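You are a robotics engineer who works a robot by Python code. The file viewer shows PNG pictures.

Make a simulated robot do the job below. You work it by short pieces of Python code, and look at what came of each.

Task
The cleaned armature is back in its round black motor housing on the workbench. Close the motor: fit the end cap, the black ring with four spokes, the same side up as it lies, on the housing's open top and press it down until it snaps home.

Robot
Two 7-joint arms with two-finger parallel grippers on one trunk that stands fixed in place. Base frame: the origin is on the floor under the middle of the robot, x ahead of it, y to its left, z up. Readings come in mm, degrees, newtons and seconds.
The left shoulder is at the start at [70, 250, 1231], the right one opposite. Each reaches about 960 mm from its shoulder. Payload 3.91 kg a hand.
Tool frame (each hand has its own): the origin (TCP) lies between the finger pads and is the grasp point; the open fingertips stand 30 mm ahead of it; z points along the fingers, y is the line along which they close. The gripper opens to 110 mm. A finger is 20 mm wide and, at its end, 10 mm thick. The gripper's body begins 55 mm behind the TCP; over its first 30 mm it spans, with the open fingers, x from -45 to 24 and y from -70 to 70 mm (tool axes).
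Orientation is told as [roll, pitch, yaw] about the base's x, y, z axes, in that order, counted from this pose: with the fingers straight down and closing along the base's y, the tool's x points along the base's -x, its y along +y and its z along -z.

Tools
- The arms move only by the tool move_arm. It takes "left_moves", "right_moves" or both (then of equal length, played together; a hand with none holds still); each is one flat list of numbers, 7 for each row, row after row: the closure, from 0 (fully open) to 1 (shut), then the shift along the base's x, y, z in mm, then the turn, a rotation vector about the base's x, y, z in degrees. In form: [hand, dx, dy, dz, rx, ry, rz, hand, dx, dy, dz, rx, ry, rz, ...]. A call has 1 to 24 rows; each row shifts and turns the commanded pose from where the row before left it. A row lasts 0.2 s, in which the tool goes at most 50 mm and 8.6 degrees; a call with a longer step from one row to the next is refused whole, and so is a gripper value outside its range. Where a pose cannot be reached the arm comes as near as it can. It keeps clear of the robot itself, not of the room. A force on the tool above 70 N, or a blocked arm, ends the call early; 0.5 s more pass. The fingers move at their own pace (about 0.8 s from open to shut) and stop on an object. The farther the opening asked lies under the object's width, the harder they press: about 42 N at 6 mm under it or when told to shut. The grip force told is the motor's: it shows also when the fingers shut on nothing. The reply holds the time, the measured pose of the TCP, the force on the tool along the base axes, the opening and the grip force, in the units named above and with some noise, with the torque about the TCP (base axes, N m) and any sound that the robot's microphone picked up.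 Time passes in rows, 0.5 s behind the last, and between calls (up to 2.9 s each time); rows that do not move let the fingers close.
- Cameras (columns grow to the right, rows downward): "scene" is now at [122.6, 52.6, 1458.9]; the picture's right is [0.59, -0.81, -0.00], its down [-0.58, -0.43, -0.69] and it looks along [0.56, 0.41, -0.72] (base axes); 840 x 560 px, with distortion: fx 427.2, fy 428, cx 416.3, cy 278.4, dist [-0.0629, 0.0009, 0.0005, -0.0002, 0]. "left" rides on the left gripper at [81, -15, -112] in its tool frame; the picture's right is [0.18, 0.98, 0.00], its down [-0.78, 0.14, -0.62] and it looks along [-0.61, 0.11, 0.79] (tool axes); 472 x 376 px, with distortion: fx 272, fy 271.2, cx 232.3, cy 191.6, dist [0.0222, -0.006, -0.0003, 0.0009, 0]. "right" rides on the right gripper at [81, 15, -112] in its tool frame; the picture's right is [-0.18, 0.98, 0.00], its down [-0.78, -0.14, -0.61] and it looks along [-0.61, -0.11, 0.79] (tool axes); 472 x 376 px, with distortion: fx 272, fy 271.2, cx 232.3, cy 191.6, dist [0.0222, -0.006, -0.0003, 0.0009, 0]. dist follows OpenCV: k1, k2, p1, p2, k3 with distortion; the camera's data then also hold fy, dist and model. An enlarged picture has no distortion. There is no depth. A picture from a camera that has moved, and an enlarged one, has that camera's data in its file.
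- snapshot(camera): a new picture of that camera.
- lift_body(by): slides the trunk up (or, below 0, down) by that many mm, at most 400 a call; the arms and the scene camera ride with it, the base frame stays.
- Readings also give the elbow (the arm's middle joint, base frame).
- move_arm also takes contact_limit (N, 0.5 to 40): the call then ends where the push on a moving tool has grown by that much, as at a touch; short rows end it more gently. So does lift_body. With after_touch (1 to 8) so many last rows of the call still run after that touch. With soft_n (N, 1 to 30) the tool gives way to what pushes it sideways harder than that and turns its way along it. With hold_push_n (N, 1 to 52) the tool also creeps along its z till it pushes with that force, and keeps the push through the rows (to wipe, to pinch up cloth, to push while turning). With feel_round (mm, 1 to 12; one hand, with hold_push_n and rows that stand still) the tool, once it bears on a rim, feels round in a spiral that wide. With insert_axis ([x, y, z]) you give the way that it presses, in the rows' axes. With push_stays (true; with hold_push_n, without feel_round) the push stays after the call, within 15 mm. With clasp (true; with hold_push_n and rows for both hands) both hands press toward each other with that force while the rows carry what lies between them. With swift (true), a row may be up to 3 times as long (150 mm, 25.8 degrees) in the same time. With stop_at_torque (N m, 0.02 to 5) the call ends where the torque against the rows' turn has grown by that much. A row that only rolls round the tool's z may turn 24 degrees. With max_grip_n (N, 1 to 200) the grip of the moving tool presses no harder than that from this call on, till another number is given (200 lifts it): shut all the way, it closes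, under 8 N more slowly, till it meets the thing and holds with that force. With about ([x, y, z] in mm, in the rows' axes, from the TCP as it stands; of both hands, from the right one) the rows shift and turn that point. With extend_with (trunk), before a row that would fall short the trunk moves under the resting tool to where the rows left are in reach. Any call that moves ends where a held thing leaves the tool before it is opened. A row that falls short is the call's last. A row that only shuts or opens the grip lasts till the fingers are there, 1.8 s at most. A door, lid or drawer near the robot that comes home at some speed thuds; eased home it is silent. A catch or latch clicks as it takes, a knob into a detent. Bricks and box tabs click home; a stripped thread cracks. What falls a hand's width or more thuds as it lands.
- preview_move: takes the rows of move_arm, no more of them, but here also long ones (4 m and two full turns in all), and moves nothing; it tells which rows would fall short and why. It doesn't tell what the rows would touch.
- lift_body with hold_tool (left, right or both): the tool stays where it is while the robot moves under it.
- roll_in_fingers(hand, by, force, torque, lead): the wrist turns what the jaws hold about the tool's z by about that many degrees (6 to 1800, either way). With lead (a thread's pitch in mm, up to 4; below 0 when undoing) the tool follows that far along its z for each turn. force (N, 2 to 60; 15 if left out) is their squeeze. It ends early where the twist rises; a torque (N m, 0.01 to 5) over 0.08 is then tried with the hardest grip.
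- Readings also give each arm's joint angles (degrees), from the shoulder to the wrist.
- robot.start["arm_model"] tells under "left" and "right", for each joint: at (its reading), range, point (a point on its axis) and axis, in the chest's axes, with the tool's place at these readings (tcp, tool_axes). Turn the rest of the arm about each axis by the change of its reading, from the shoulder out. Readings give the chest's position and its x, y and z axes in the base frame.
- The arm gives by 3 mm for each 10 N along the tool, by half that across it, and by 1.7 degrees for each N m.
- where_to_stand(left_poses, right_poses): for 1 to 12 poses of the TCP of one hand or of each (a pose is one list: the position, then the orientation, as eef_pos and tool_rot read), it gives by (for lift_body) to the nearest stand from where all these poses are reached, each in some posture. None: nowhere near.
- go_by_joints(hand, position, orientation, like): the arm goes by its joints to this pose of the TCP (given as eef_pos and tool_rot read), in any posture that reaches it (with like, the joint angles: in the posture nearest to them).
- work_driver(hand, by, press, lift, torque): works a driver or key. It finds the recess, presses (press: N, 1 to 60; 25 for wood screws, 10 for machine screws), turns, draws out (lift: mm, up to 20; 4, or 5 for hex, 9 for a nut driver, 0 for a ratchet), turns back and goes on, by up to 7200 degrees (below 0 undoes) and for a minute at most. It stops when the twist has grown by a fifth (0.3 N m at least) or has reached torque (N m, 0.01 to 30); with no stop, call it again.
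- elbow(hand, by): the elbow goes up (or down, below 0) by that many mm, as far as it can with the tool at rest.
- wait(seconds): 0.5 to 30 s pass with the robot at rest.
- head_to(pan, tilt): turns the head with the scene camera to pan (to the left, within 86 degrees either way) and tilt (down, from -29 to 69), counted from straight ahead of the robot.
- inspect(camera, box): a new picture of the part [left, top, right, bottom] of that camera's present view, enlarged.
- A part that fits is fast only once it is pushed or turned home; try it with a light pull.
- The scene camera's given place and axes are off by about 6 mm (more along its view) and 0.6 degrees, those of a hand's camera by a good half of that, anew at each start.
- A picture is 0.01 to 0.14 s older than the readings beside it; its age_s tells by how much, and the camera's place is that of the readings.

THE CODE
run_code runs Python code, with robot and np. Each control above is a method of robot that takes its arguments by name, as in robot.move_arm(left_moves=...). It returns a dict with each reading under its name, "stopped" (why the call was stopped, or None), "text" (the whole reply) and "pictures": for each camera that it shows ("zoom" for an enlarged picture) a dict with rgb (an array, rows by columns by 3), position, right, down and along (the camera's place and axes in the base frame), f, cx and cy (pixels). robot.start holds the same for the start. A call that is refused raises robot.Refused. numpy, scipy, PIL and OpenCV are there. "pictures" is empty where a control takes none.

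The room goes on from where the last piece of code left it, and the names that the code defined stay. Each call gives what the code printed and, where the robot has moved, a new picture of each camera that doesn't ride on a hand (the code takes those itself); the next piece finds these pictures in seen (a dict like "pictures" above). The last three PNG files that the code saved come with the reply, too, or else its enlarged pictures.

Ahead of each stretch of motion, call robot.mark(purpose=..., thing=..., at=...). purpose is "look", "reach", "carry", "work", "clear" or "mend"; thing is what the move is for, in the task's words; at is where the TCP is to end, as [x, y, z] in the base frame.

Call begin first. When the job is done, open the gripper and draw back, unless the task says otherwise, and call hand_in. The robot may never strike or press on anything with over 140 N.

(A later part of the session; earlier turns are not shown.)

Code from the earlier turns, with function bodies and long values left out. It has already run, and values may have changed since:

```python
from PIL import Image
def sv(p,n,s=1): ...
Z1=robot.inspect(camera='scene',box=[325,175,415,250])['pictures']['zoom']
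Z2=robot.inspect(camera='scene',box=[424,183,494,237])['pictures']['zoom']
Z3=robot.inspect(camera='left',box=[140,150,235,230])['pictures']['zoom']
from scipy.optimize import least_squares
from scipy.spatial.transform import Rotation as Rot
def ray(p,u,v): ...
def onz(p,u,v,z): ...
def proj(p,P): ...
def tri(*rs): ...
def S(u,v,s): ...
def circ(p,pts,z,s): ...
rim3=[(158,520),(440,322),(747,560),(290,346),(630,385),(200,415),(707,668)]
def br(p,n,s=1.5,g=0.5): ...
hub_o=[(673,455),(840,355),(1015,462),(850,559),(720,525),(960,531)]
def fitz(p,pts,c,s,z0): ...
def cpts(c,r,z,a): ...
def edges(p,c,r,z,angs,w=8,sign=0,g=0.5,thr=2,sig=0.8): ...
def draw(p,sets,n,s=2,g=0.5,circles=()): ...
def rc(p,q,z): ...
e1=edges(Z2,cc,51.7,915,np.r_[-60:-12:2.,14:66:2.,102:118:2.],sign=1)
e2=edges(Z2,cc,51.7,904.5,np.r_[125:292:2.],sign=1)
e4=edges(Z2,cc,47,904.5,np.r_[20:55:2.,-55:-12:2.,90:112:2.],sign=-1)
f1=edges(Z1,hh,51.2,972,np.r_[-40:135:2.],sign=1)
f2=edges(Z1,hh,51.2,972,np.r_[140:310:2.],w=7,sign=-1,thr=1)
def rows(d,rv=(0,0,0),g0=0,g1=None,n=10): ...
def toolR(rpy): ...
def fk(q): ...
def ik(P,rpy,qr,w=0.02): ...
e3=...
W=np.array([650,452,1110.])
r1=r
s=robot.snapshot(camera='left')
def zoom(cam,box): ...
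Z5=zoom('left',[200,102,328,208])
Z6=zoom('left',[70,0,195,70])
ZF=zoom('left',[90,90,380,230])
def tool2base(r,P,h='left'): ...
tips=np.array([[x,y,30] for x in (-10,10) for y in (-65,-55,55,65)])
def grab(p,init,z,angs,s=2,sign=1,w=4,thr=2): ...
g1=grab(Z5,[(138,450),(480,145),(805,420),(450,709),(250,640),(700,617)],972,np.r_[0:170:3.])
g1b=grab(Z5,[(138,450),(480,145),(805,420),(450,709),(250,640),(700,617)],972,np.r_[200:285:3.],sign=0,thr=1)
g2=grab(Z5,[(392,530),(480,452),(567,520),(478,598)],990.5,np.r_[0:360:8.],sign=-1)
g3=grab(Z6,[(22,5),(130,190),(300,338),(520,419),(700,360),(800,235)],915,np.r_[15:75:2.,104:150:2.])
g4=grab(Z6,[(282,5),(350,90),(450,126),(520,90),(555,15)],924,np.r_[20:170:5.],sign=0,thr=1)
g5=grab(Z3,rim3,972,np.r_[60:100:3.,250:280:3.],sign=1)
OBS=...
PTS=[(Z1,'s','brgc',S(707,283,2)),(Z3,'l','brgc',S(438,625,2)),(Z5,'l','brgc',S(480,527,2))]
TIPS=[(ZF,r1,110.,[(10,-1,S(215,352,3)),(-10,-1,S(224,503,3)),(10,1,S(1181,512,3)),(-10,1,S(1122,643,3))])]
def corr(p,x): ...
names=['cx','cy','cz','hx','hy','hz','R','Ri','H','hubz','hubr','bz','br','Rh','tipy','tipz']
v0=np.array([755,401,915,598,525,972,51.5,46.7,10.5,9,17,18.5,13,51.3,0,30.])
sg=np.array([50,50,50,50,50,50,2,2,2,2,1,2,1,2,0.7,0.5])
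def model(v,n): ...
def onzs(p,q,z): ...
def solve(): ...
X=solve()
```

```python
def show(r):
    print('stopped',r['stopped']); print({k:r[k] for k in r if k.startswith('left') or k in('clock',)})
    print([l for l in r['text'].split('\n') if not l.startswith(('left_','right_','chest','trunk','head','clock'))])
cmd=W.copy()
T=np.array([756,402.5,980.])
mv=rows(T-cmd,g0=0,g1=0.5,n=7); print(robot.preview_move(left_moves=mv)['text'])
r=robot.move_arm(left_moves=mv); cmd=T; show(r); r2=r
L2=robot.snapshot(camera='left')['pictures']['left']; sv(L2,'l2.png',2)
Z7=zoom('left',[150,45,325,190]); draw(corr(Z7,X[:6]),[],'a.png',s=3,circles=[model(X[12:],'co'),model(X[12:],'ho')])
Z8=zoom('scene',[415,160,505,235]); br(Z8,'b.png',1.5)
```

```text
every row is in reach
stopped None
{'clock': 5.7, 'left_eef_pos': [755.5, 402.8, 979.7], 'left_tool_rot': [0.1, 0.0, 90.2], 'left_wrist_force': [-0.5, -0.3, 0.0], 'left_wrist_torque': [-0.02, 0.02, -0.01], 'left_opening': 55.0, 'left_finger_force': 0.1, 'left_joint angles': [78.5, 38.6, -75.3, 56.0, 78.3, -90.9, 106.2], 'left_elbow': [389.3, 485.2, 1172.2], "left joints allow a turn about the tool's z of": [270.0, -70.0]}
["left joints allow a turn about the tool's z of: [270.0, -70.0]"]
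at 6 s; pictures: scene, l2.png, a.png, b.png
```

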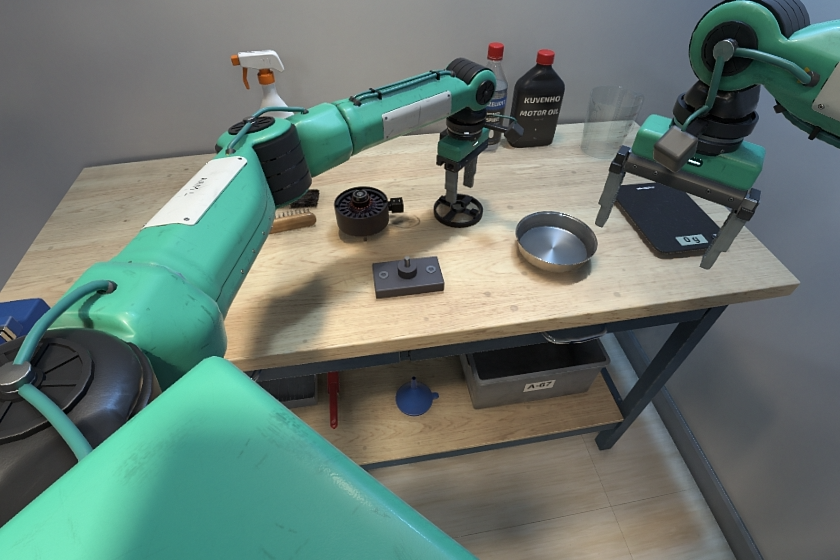

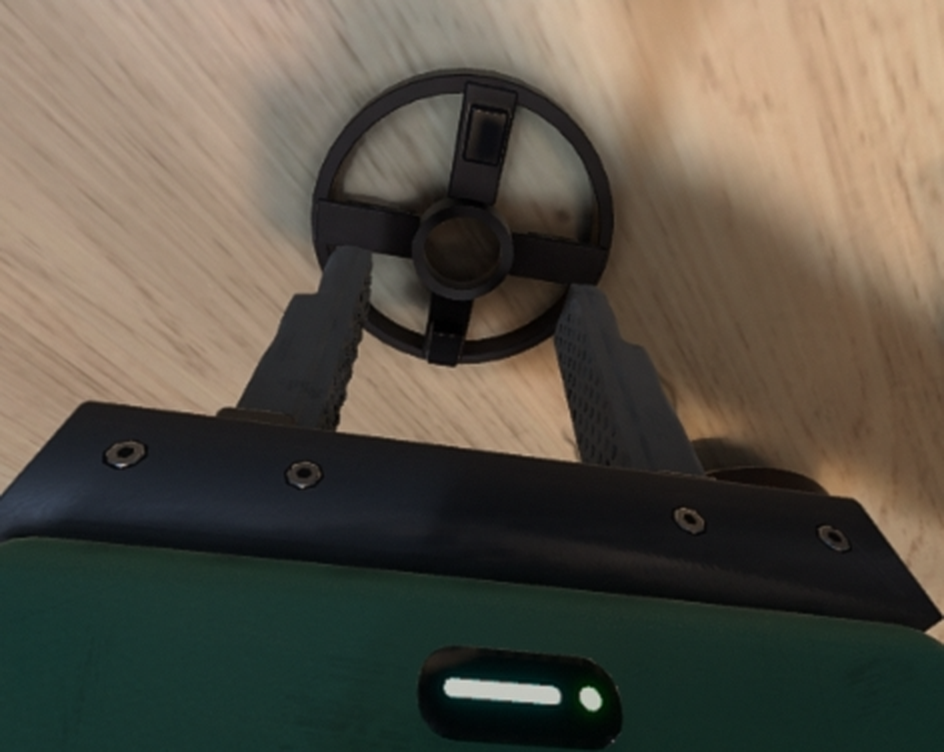

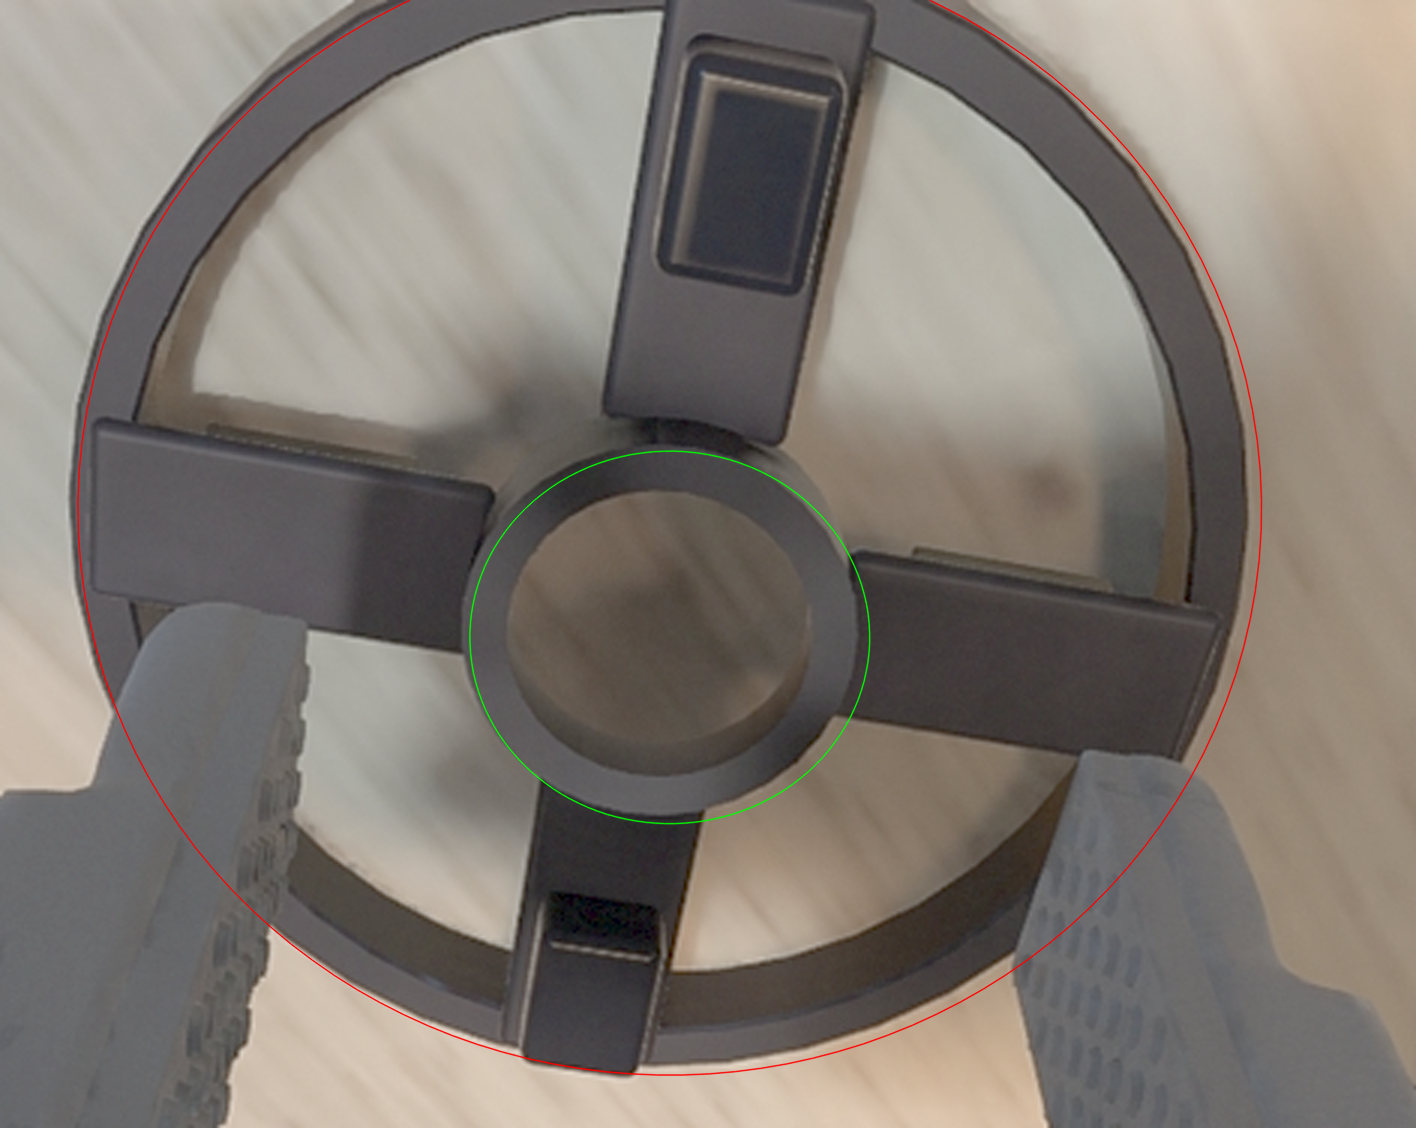

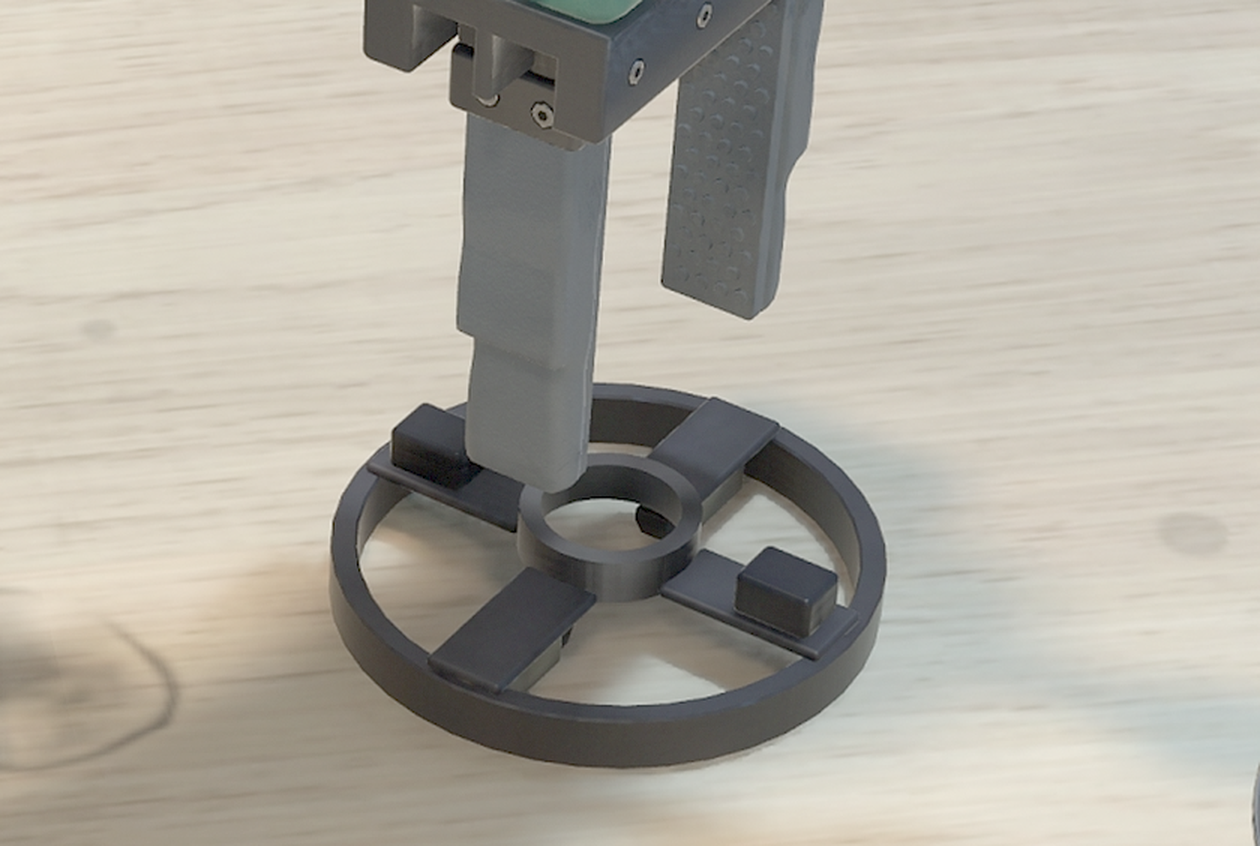

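```python
def grab2(p,cam,n,angs,sign=1,w=6,thr=2):
    pc=corr(p,X[:6] if cam=='l' else X[6:12]); c,rr,z=model(X[12:],n)
    q=edges(pc,c,rr,z,angs,w=w,sign=sign,thr=thr); print(n,rc(pc,q,z),len(q)); return (p,cam,n,q)
new=[grab2(Z7,'l','co',np.r_[100:128:3.,192:240:3.]),grab2(Z7,'l','ci',np.r_[195:258:3.,283:345:3.],sign=-1),grab2(Z7,'l','ho',np.r_[20:55:4.,110:150:4.])]
new2=[grab2(Z8,'s','co',np.r_[-60:-12:2.,14:30:2.,102:118:2.]),grab2(Z8,'s','cb',np.r_[125:240:2.]),grab2(Z8,'s','ci',np.r_[125:168:2.,194:256:2.],sign=-1)]
draw(Z7,[o[3] for o in new],'a.png');draw(Z8,[o[3] for o in new2],'b.png')
OBS+=new+new2
TIPS=[('l',)+TIPS[0],('l',Z7,r2,55.,[(10,-1,S(307,621,3)),(10,1,S(1081,751,3)),(-10,1,S(1014,960,3))]),('s',Z8,r2,55.,[(-10,-1,S(661,286,1.5)),(10,-1,S(752,320,1.5))])]
def solve(verbose=False):
    key=lambda p:tuple(np.round(p['position'],0)) 
    pics=[];
    def kid(p,c):
        for i,(cc,pos) in enumerate(pics):
            if cc==c and np.linalg.norm(pos-p['position'])<(3 if c=='l' else .6): return i
        pics.append((c,p['position'])); return len(pics)-1
    for o in OBS+PTS: kid(o[0],o[1])
    def f(x,rep=False):
        v=x[12:12+len(v0)]; Xc=dict(l=x[:6],s=x[6:12]); J=x[12+len(v0):].reshape(-1,6)
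        cam=lambda p,c: corr(p,Xc[c]+J[kid(p,c)])
        out=[x[:6]/[2.5,2.5,3.5,.35,.35,.35],x[6:12]/[4,4,7,.6,.6,.6],(v-v0)/sg,(J/[.3,.3,.3,.05,.05,.05]).ravel()]
        for p,c,n,q in OBS:
            cc,rr,z=model(v,n); Q=onzs(cam(p,c),q,z); d=(np.linalg.norm(Q[:,:2]-cc,axis=1)-rr)
            out.append((np.tanh(d/.6)*.6 if robust else d)/0.15*np.sqrt(min(1,6/len(q))))
        for p,c,n,q in PTS:
            cc,rr,z=model(v,'brg'); out.append((onzs(cam(p,c),np.array([q]),z+.3)[0,:2]-cc)/0.3)
        for c,p,r,op,l in TIPS:
            for xx,sy,q in l:
                P=tool2base(r,[xx,sy*(op/2+v[-2]),v[-1]]); out.append((proj(corr(p,Xc[c]) if c=='l' else cam(p,c),P)[0]-q)*np.linalg.norm(P-p['position'])/p['f']/0.4)
        if rep: print([round(float((o**2).sum()),1) for o in out])
        return np.concatenate(out)
    robust=False; r=least_squares(f,np.r_[np.zeros(12),v0,np.zeros(6*len(pics))])
    robust=True; r=least_squares(f,r.x); f(r.x,True)
    sd=np.sqrt(np.diag(np.linalg.inv(r.jac.T@r.jac)))
    print('cost',r.cost.round(1),'L',r.x[:6].round(2),'S',r.x[6:12].round(2))
    print({n:(round(float(a),2),round(float(b),2)) for n,a,b in zip(names,r.x[12:],sd[12:])}); return r.x
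X=solve()
pc=corr(Z7,X[:6]); a=onz(pc,*S(97,420,3),X[14]+2); b=onz(pc,*S(1222,612,3),X[14]+2); print(a,b,np.degrees(np.arctan2(*(a-b)[1::-1])))
```

```text
co (array([757.21, 402.51,  51.48]), np.float64(0.03)) 26
ci (array([757.16, 402.52,  46.53]), np.float64(0.04)) 40
ho (array([757.23, 402.82,  16.69]), np.float64(0.03)) 19
co (array([756.29, 403.36,  51.78]), np.float64(0.06)) 40
cb (array([756.11, 403.23,  51.9 ]), np.float64(0.04)) 58
ci (array([755.87, 403.18,  46.93]), np.float64(0.06)) 52
[2.6, 4.0, 2.4, 2.6, 2.0, 10.7, 1.9, 3.2, 14.9, 6.2, 3.0, 4.0, 8.5, 1.3, 2.6, 28.6, 15.4, 10.8, 0.7, 0.9, 5.7, 2.8, 0.7, 3.6, 2.2, 8.0, 0.0, 3.3, 1.3, 1.1, 1.7, 0.3, 0.9, 6.6, 1.2, 0.7]
cost 83.2 L [-1.75  2.26  3.71  0.    0.13 -0.05] S [ 5.72  4.26 -4.89 -0.13 -0.32 -0.09]
{'cx': (756.66, 0.31), 'cy': (403.77, 0.32), 'cz': (910.68, 0.66), 'hx': (600.27, 0.29), 'hy': (530.19, 0.33), 'hz': (965.65, 0.73), 'R': (52.0, 0.09), 'Ri': (47.09, 0.09), 'H': (10.67, 0.09), 'hubz': (8.93, 0.09), 'hubr': (17.09, 0.06), 'bz': (18.52, 0.13), 'br': (13.06, 0.07), 'Rh': (51.78, 0.08), 'tipy': (1.03, 0.24), 'tipz': (29.95, 0.49)}
[806.38960213 395.90000858 912.67519692] [707.48881647 395.12968761 912.67519692] 0.44625780952955874
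at 6 s; pictures: a.png, b.png
```

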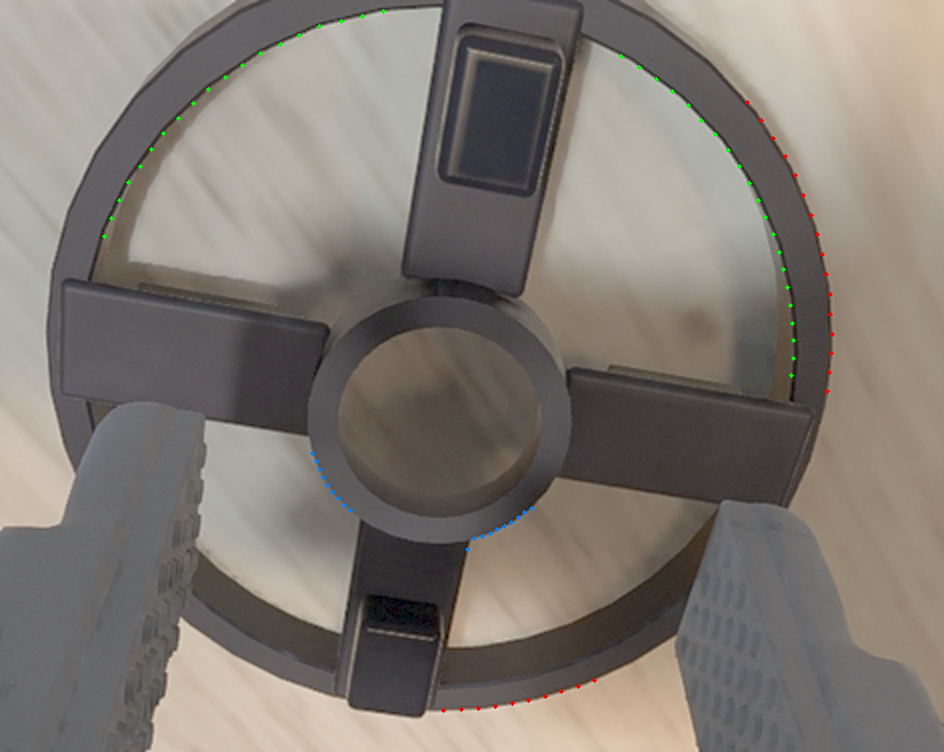

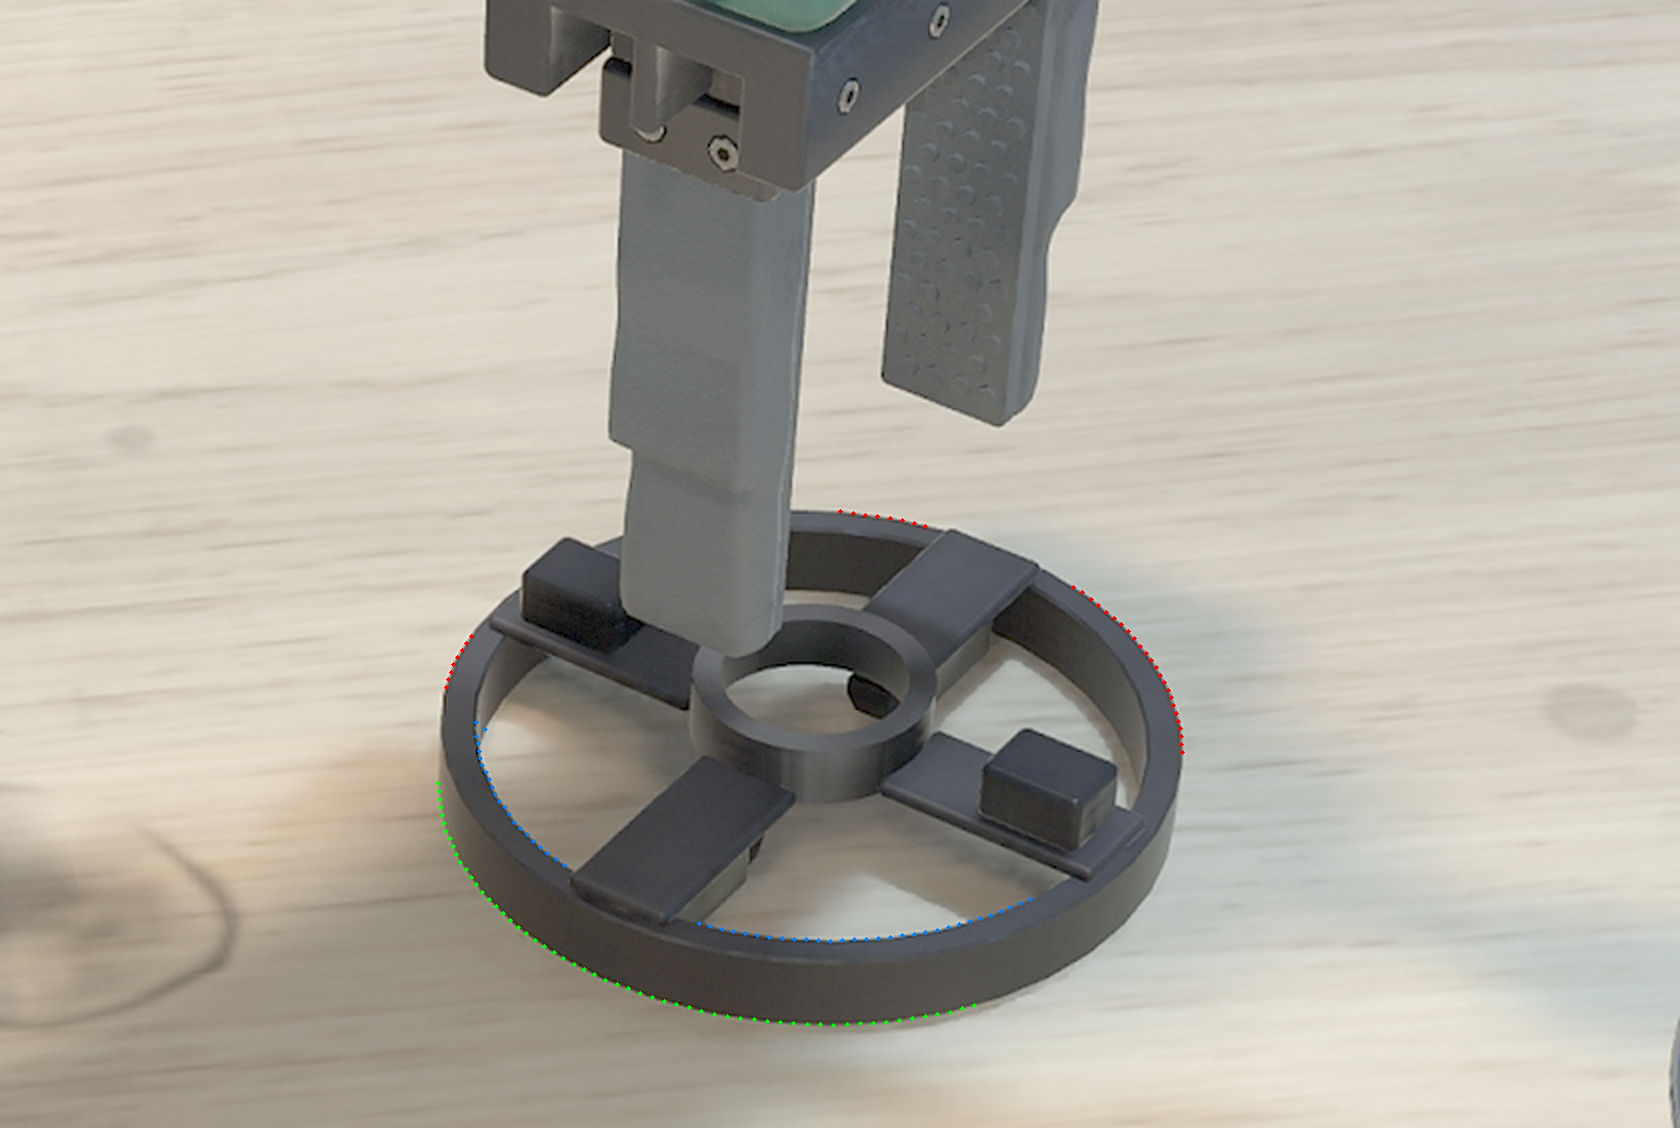

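```python
robot.mark(purpose='reach',thing='end cap',at=[756.7,403.8,943.2])
d=np.array([1.1,0.9,-36.5])
r=robot.move_arm(left_moves=rows(d,g0=0.5,g1=0.6,n=8),contact_limit=3); show(r)
if r['stopped'] is None and abs(r['left_wrist_force'][2])<3:
    r=robot.move_arm(left_moves=[1,0,0,0,0,0,0]); show(r)
r3=r
Z9=zoom('left',[130,45,335,235]); br(Z9,'a.png',3)
Z10=zoom('scene',[415,170,505,240]); br(Z10,'b.png',1.5)
```

```text
stopped None
{'clock': 7.9, 'left_eef_pos': [757.4, 402.4, 942.8], 'left_tool_rot': [0.0, -0.1, 90.0], 'left_wrist_force': [0.7, 0.1, 0.3], 'left_wrist_torque': [-0.02, -0.01, 0.0], 'left_opening': 42.9, 'left_finger_force': 0.0, 'left_joint angles': [75.6, 37.6, -75.2, 54.0, 77.1, -87.8, 105.2], 'left_elbow': [387.6, 479.5, 1152.2], "left joints allow a turn about the tool's z of": [270.0, -70.0]}
["left joints allow a turn about the tool's z of: [270.0, -70.0]"]
stopped None
{'clock': 8.8, 'left_eef_pos': [757.1, 402.2, 942.9], 'left_tool_rot': [0.0, -0.1, 90.0], 'left_wrist_force': [0.5, 0.5, 1.0], 'left_mean force': [0.53, -0.14, 0.66], 'left_wrist_torque': [0.05, -0.09, 0.04], 'left_opening': 33.6, 'left_finger_force': 42.0, 'left_joint angles': [75.5, 37.7, -75.1, 54.2, 77.1, -87.8, 105.3], 'left_elbow': [393.0, 479.2, 1154.7], "left joints allow a turn about the tool's z of": [270.0, -70.0]}
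["left joints allow a turn about the tool's z of: [270.0, -70.0]"]
at 9 s; pictures: scene, a.png, b.png
```

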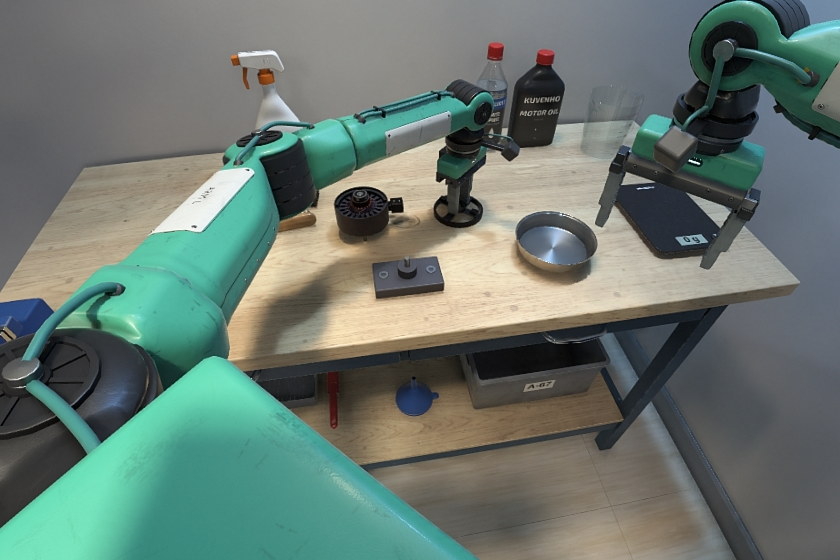

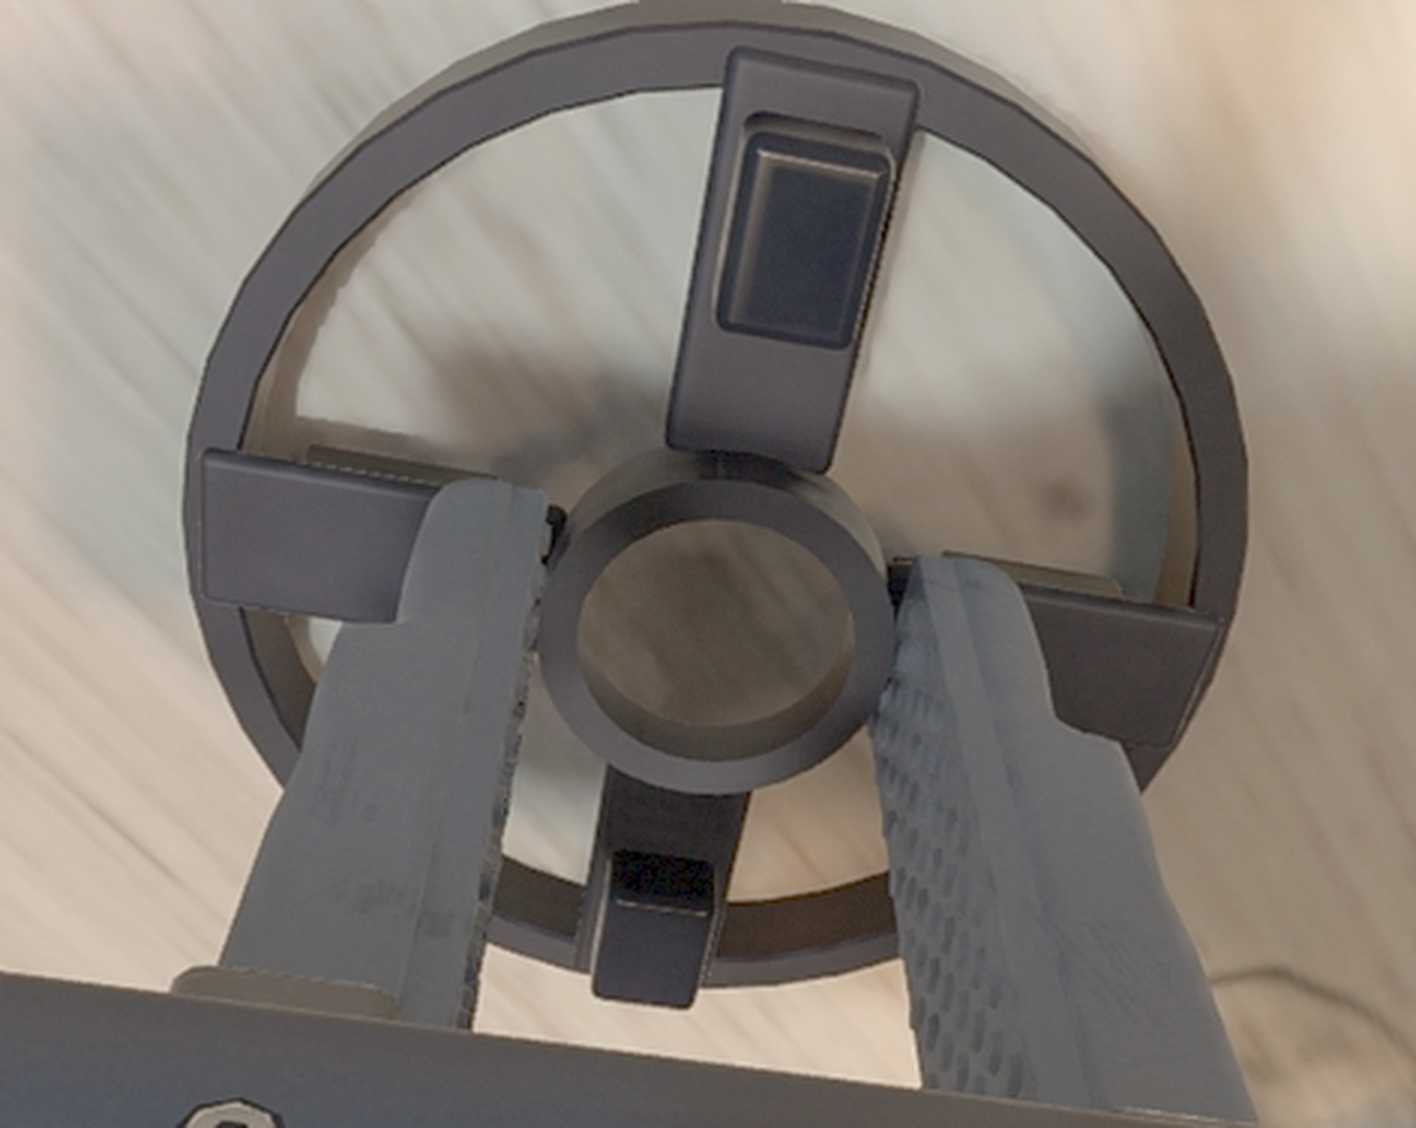

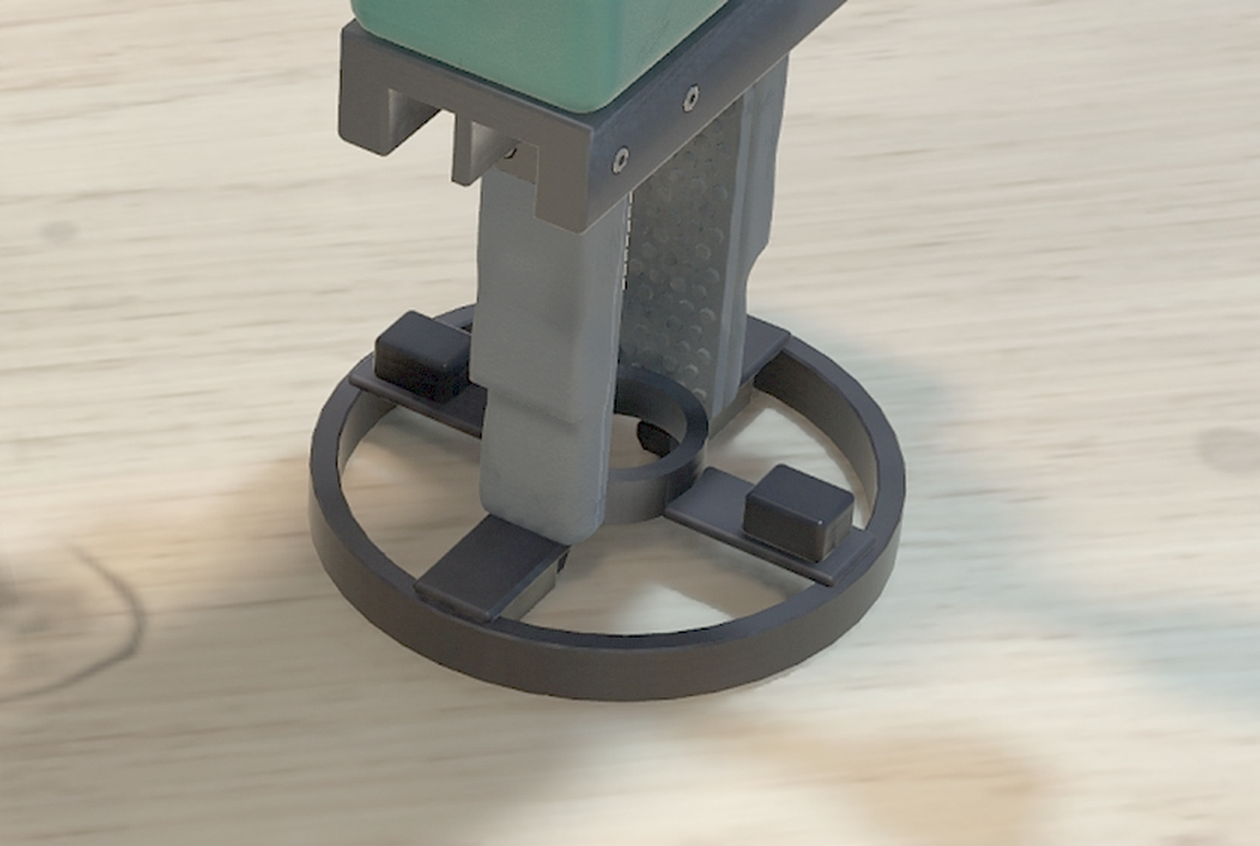

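```python
A=np.array(r3['left_eef_pos']); B=np.array([600.3,529.0,1035.])
def bez(P,n,g):
    t=np.linspace(0,1,400)[:,None]; C=(1-t)**3*P[0]+3*t*(1-t)**2*P[1]+3*t*t*(1-t)*P[2]+t**3*P[3]
    L=np.r_[0,np.cumsum(np.linalg.norm(np.diff(C,axis=0),axis=1))]
    s=np.r_[0,np.cumsum(np.array(rows([1,0,0],n=n)).reshape(-1,7)[:,1])]*L[-1]
    Q=np.c_[[np.interp(s,L,C[:,k]) for k in range(3)]].T
    return [float(x) for dq in np.diff(Q,axis=0) for x in (g,*dq,0,0,0)],Q
mv,Q=bez([A,A+[0,0,130],B+[25,-20,45],B],12,1); print(Q.round())
pv=robot.preview_move(left_moves=mv)['text']; print(pv)
if 'every row' in pv:
    robot.mark(purpose='carry',thing='end cap',at=[600.3,529.0,1008.5])
    r=robot.move_arm(left_moves=mv); show(r); r4=r
    Z11=zoom('left',[130,45,335,235]); Z12=zoom('left',[120,10,350,220]); br(Z12,'a.png',3)
    Z13=zoom('scene',[318,155,412,245]); br(Z13,'b.png',2)
```

```text
[[ 757.  402.  943.]
 [ 757.  402.  948.]
 [ 756.  403.  965.]
 [ 750.  408.  991.]
 [ 738.  418. 1016.]
 [ 721.  432. 1036.]
 [ 701.  448. 1049.]
 [ 679.  465. 1057.]
 [ 656.  484. 1060.]
 [ 634.  502. 1058.]
 [ 614.  518. 1049.]
 [ 603.  527. 1039.]
 [ 600.  529. 1035.]]
every row is in reach
stopped None
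{'clock': 11.7, 'left_eef_pos': [600.0, 532.0, 1034.9], 'left_tool_rot': [0.1, 0.0, 90.0], 'left_wrist_force': [-0.1, -0.6, -1.7], 'left_wrist_torque': [0.01, 0.01, -0.03], 'left_opening': 33.6, 'left_finger_force': 42.5, 'left_joint angles': [76.9, 67.8, -72.6, 85.1, 84.5, -94.6, 106.5], 'left_elbow': [235.5, 612.0, 1199.5], "left joints allow a turn about the tool's z of": [270.0, -60.0]}
["left joints allow a turn about the tool's z of: [270.0, -60.0]"]
at 12 s; pictures: scene, a.png, b.png
```

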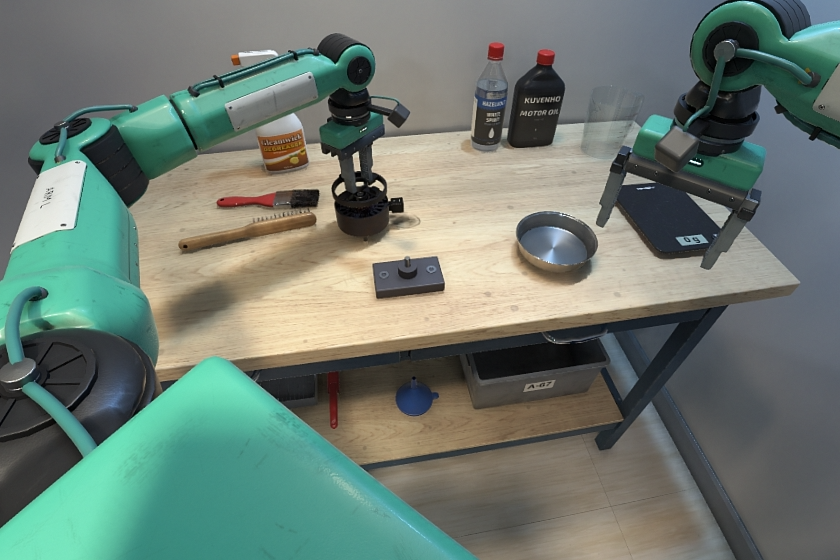

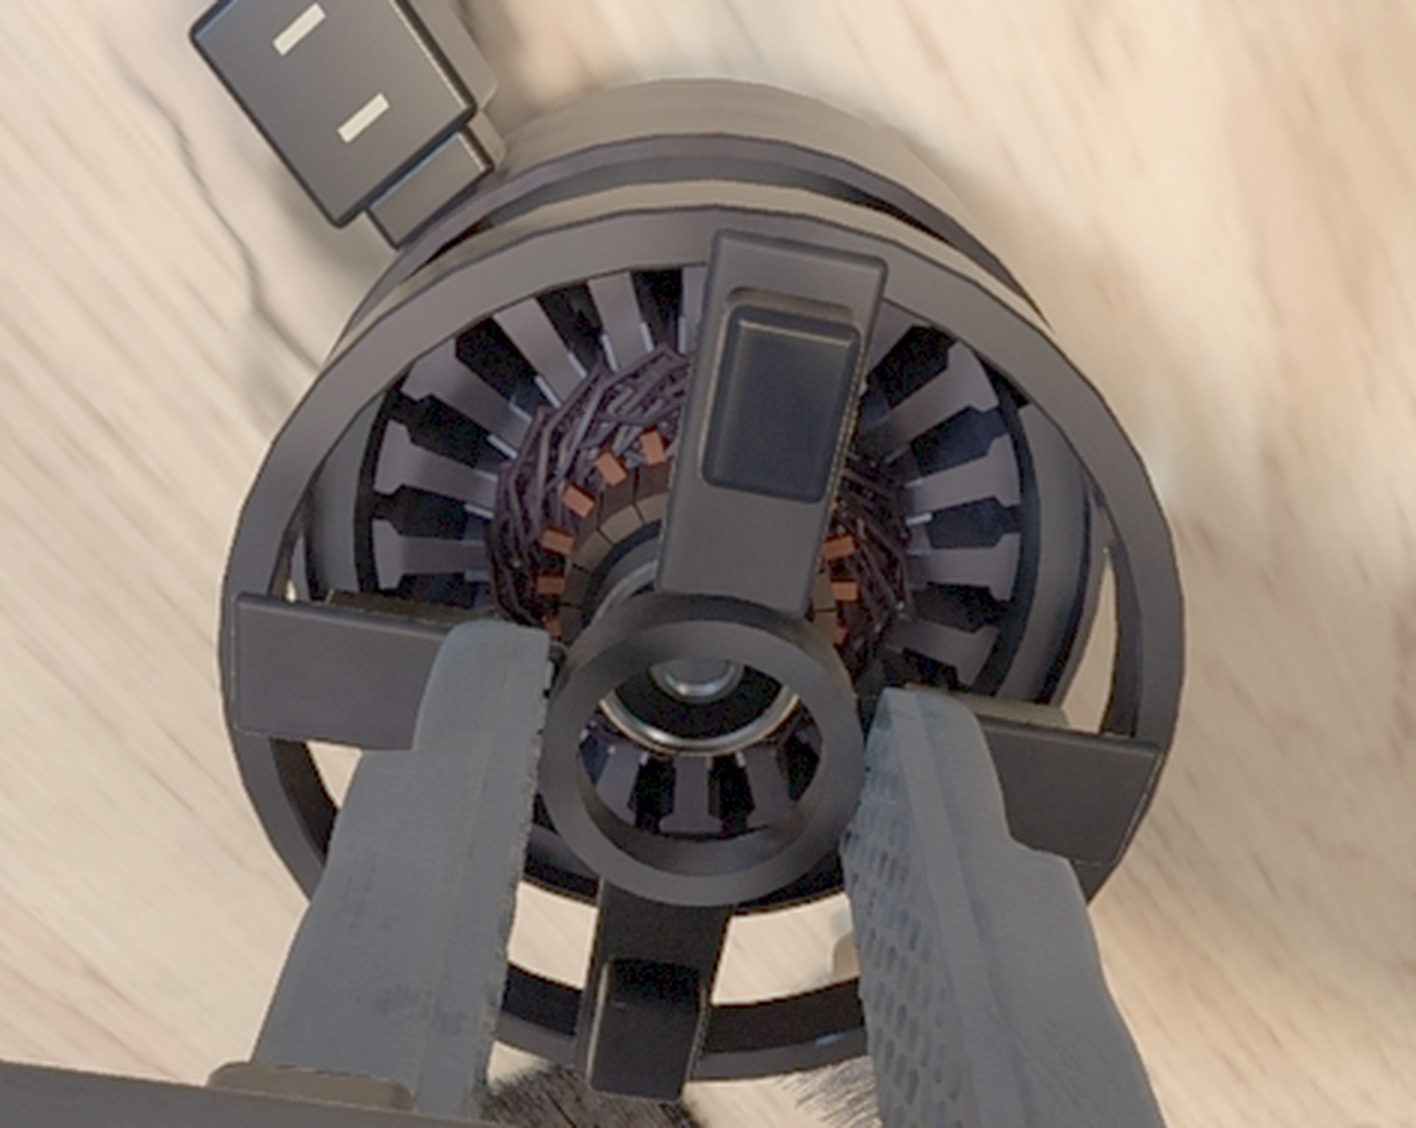

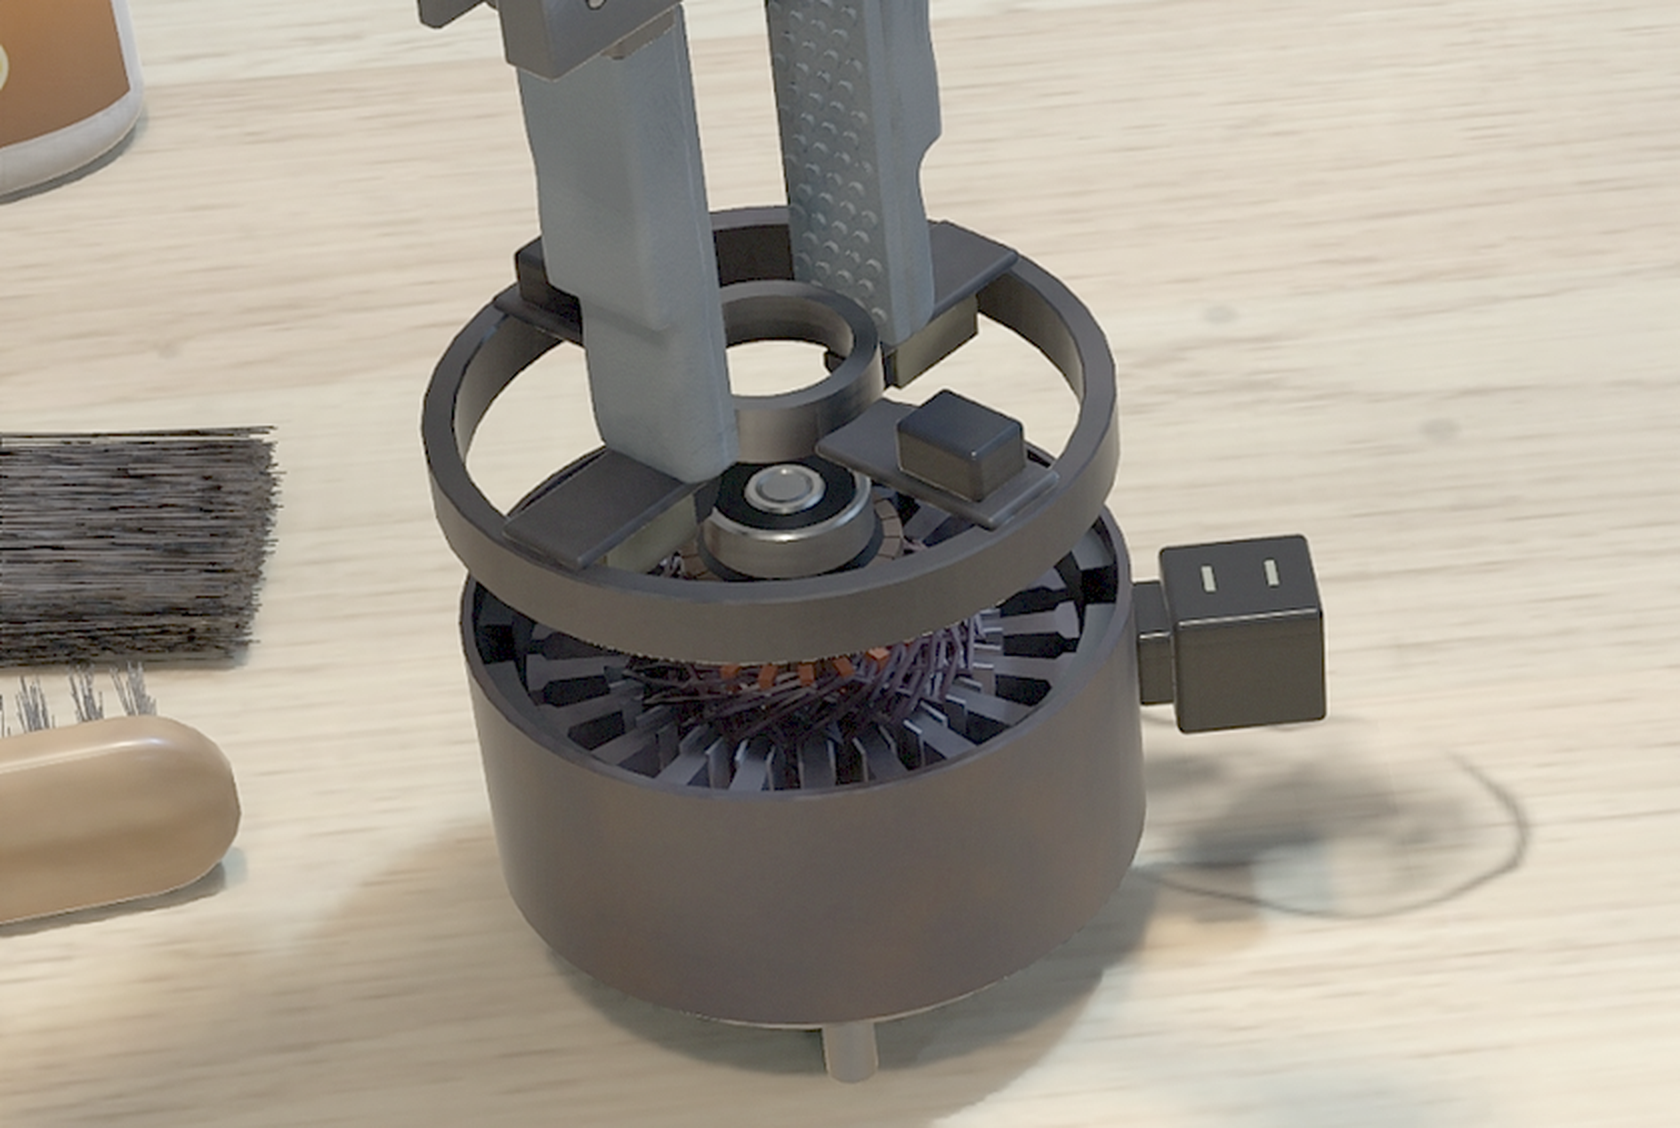

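```python
def cc_(p,cam): return corr(p,X[:6] if cam=='l' else X[6:12])
def ed(pc,c,rr,z,angs,sign=1,w=5,thr=2,n=''):
    q=edges(pc,c,rr,z,angs,w=w,sign=sign,thr=thr); print(n,rc(pc,q,z),len(q)); return q
Z12=zoom('left',[120,10,350,220]); Z13=zoom('scene',[318,155,412,245])
print(Z12['position'],Z11['position'])
pl=cc_(Z12,'l'); ps=cc_(Z13,'s')
H=(600.3,530.2); hz=965.65; C=(600.0,533.4); cz=1034.9-32.2
a1=ed(pl,H,51.8,hz,np.r_[72:84:2.,106:122:2.,150:172:2.,205:225:2.,322:340:2.],n='L rim')
a1b=ed(pl,H,51.8,hz,np.r_[232:295:3.],n='L rim near',thr=1)
a2=ed(pl,C,52,cz,np.r_[15:45:3.,104:118:2.,145:170:3.,190:215:3.],n='L cap')
a3=ed(pl,C,47.1,cz,np.r_[215:255:3.,283:335:3.],n='L cap in')
b1=ed(ps,H,51.8,hz,np.r_[145:300:3.],sign=-1,thr=1,w=4,n='S rim')
b1b=ed(ps,H,51.8,hz,np.r_[85:102:2.,124:140:2.,-36:-16:2.],n='S rim sil')
b2=ed(ps,C,52,cz,np.r_[42:55:2.,104:135:2.,-45:-12:2.],n='S cap')
b3=ed(ps,C,52,cz,np.r_[145:300:3.],sign=-1,thr=1,w=4,n='S cap near')
print(rc(pl,np.r_[a1,a1b],hz),rc(ps,np.r_[b1,b1b],hz),rc(ps,np.r_[b2,b3],cz))
draw(Z12,[a1,a1b,a2,a3],'a.png',3);draw(Z13,[b1,b1b,b2,b3],'b.png')
Image.fromarray(np.dstack([(255*(q['rgb'].mean(2)/255)**.5).astype(np.uint8) for q in (Z9,Z11,Z11)])).resize((1416,1128),Image.LANCZOS).save('c.png')
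```

```text
[ 614.3  450.1 1146.8] [ 614.3  450.1 1146.8]
L rim (array([600.66, 530.81,  51.89]), np.float64(0.05)) 30
L rim near (array([600.57, 531.25,  52.32]), np.float64(0.03)) 21
L cap (array([600.2 , 530.62,  51.61]), np.float64(0.05)) 19
L cap in (array([600.4 , 532.59,  46.37]), np.float64(0.38)) 13
S rim (array([599.74, 529.42,  51.23]), np.float64(0.16)) 31
S rim sil (array([599.95, 530.27,  51.87]), np.float64(0.03)) 23
S cap (array([596.3 , 530.33,  53.9 ]), np.float64(0.05)) 21
S cap near (array([600.04, 533.21,  51.48]), np.float64(0.23)) 21
(array([600.63, 530.8 ,  51.9 ]), np.float64(0.03)) (array([600.39, 530.34,  51.79]), np.float64(0.28)) (array([600.26, 533.38,  51.7 ]), np.float64(0.38))
at 12 s; pictures: a.png, b.png, c.png
```

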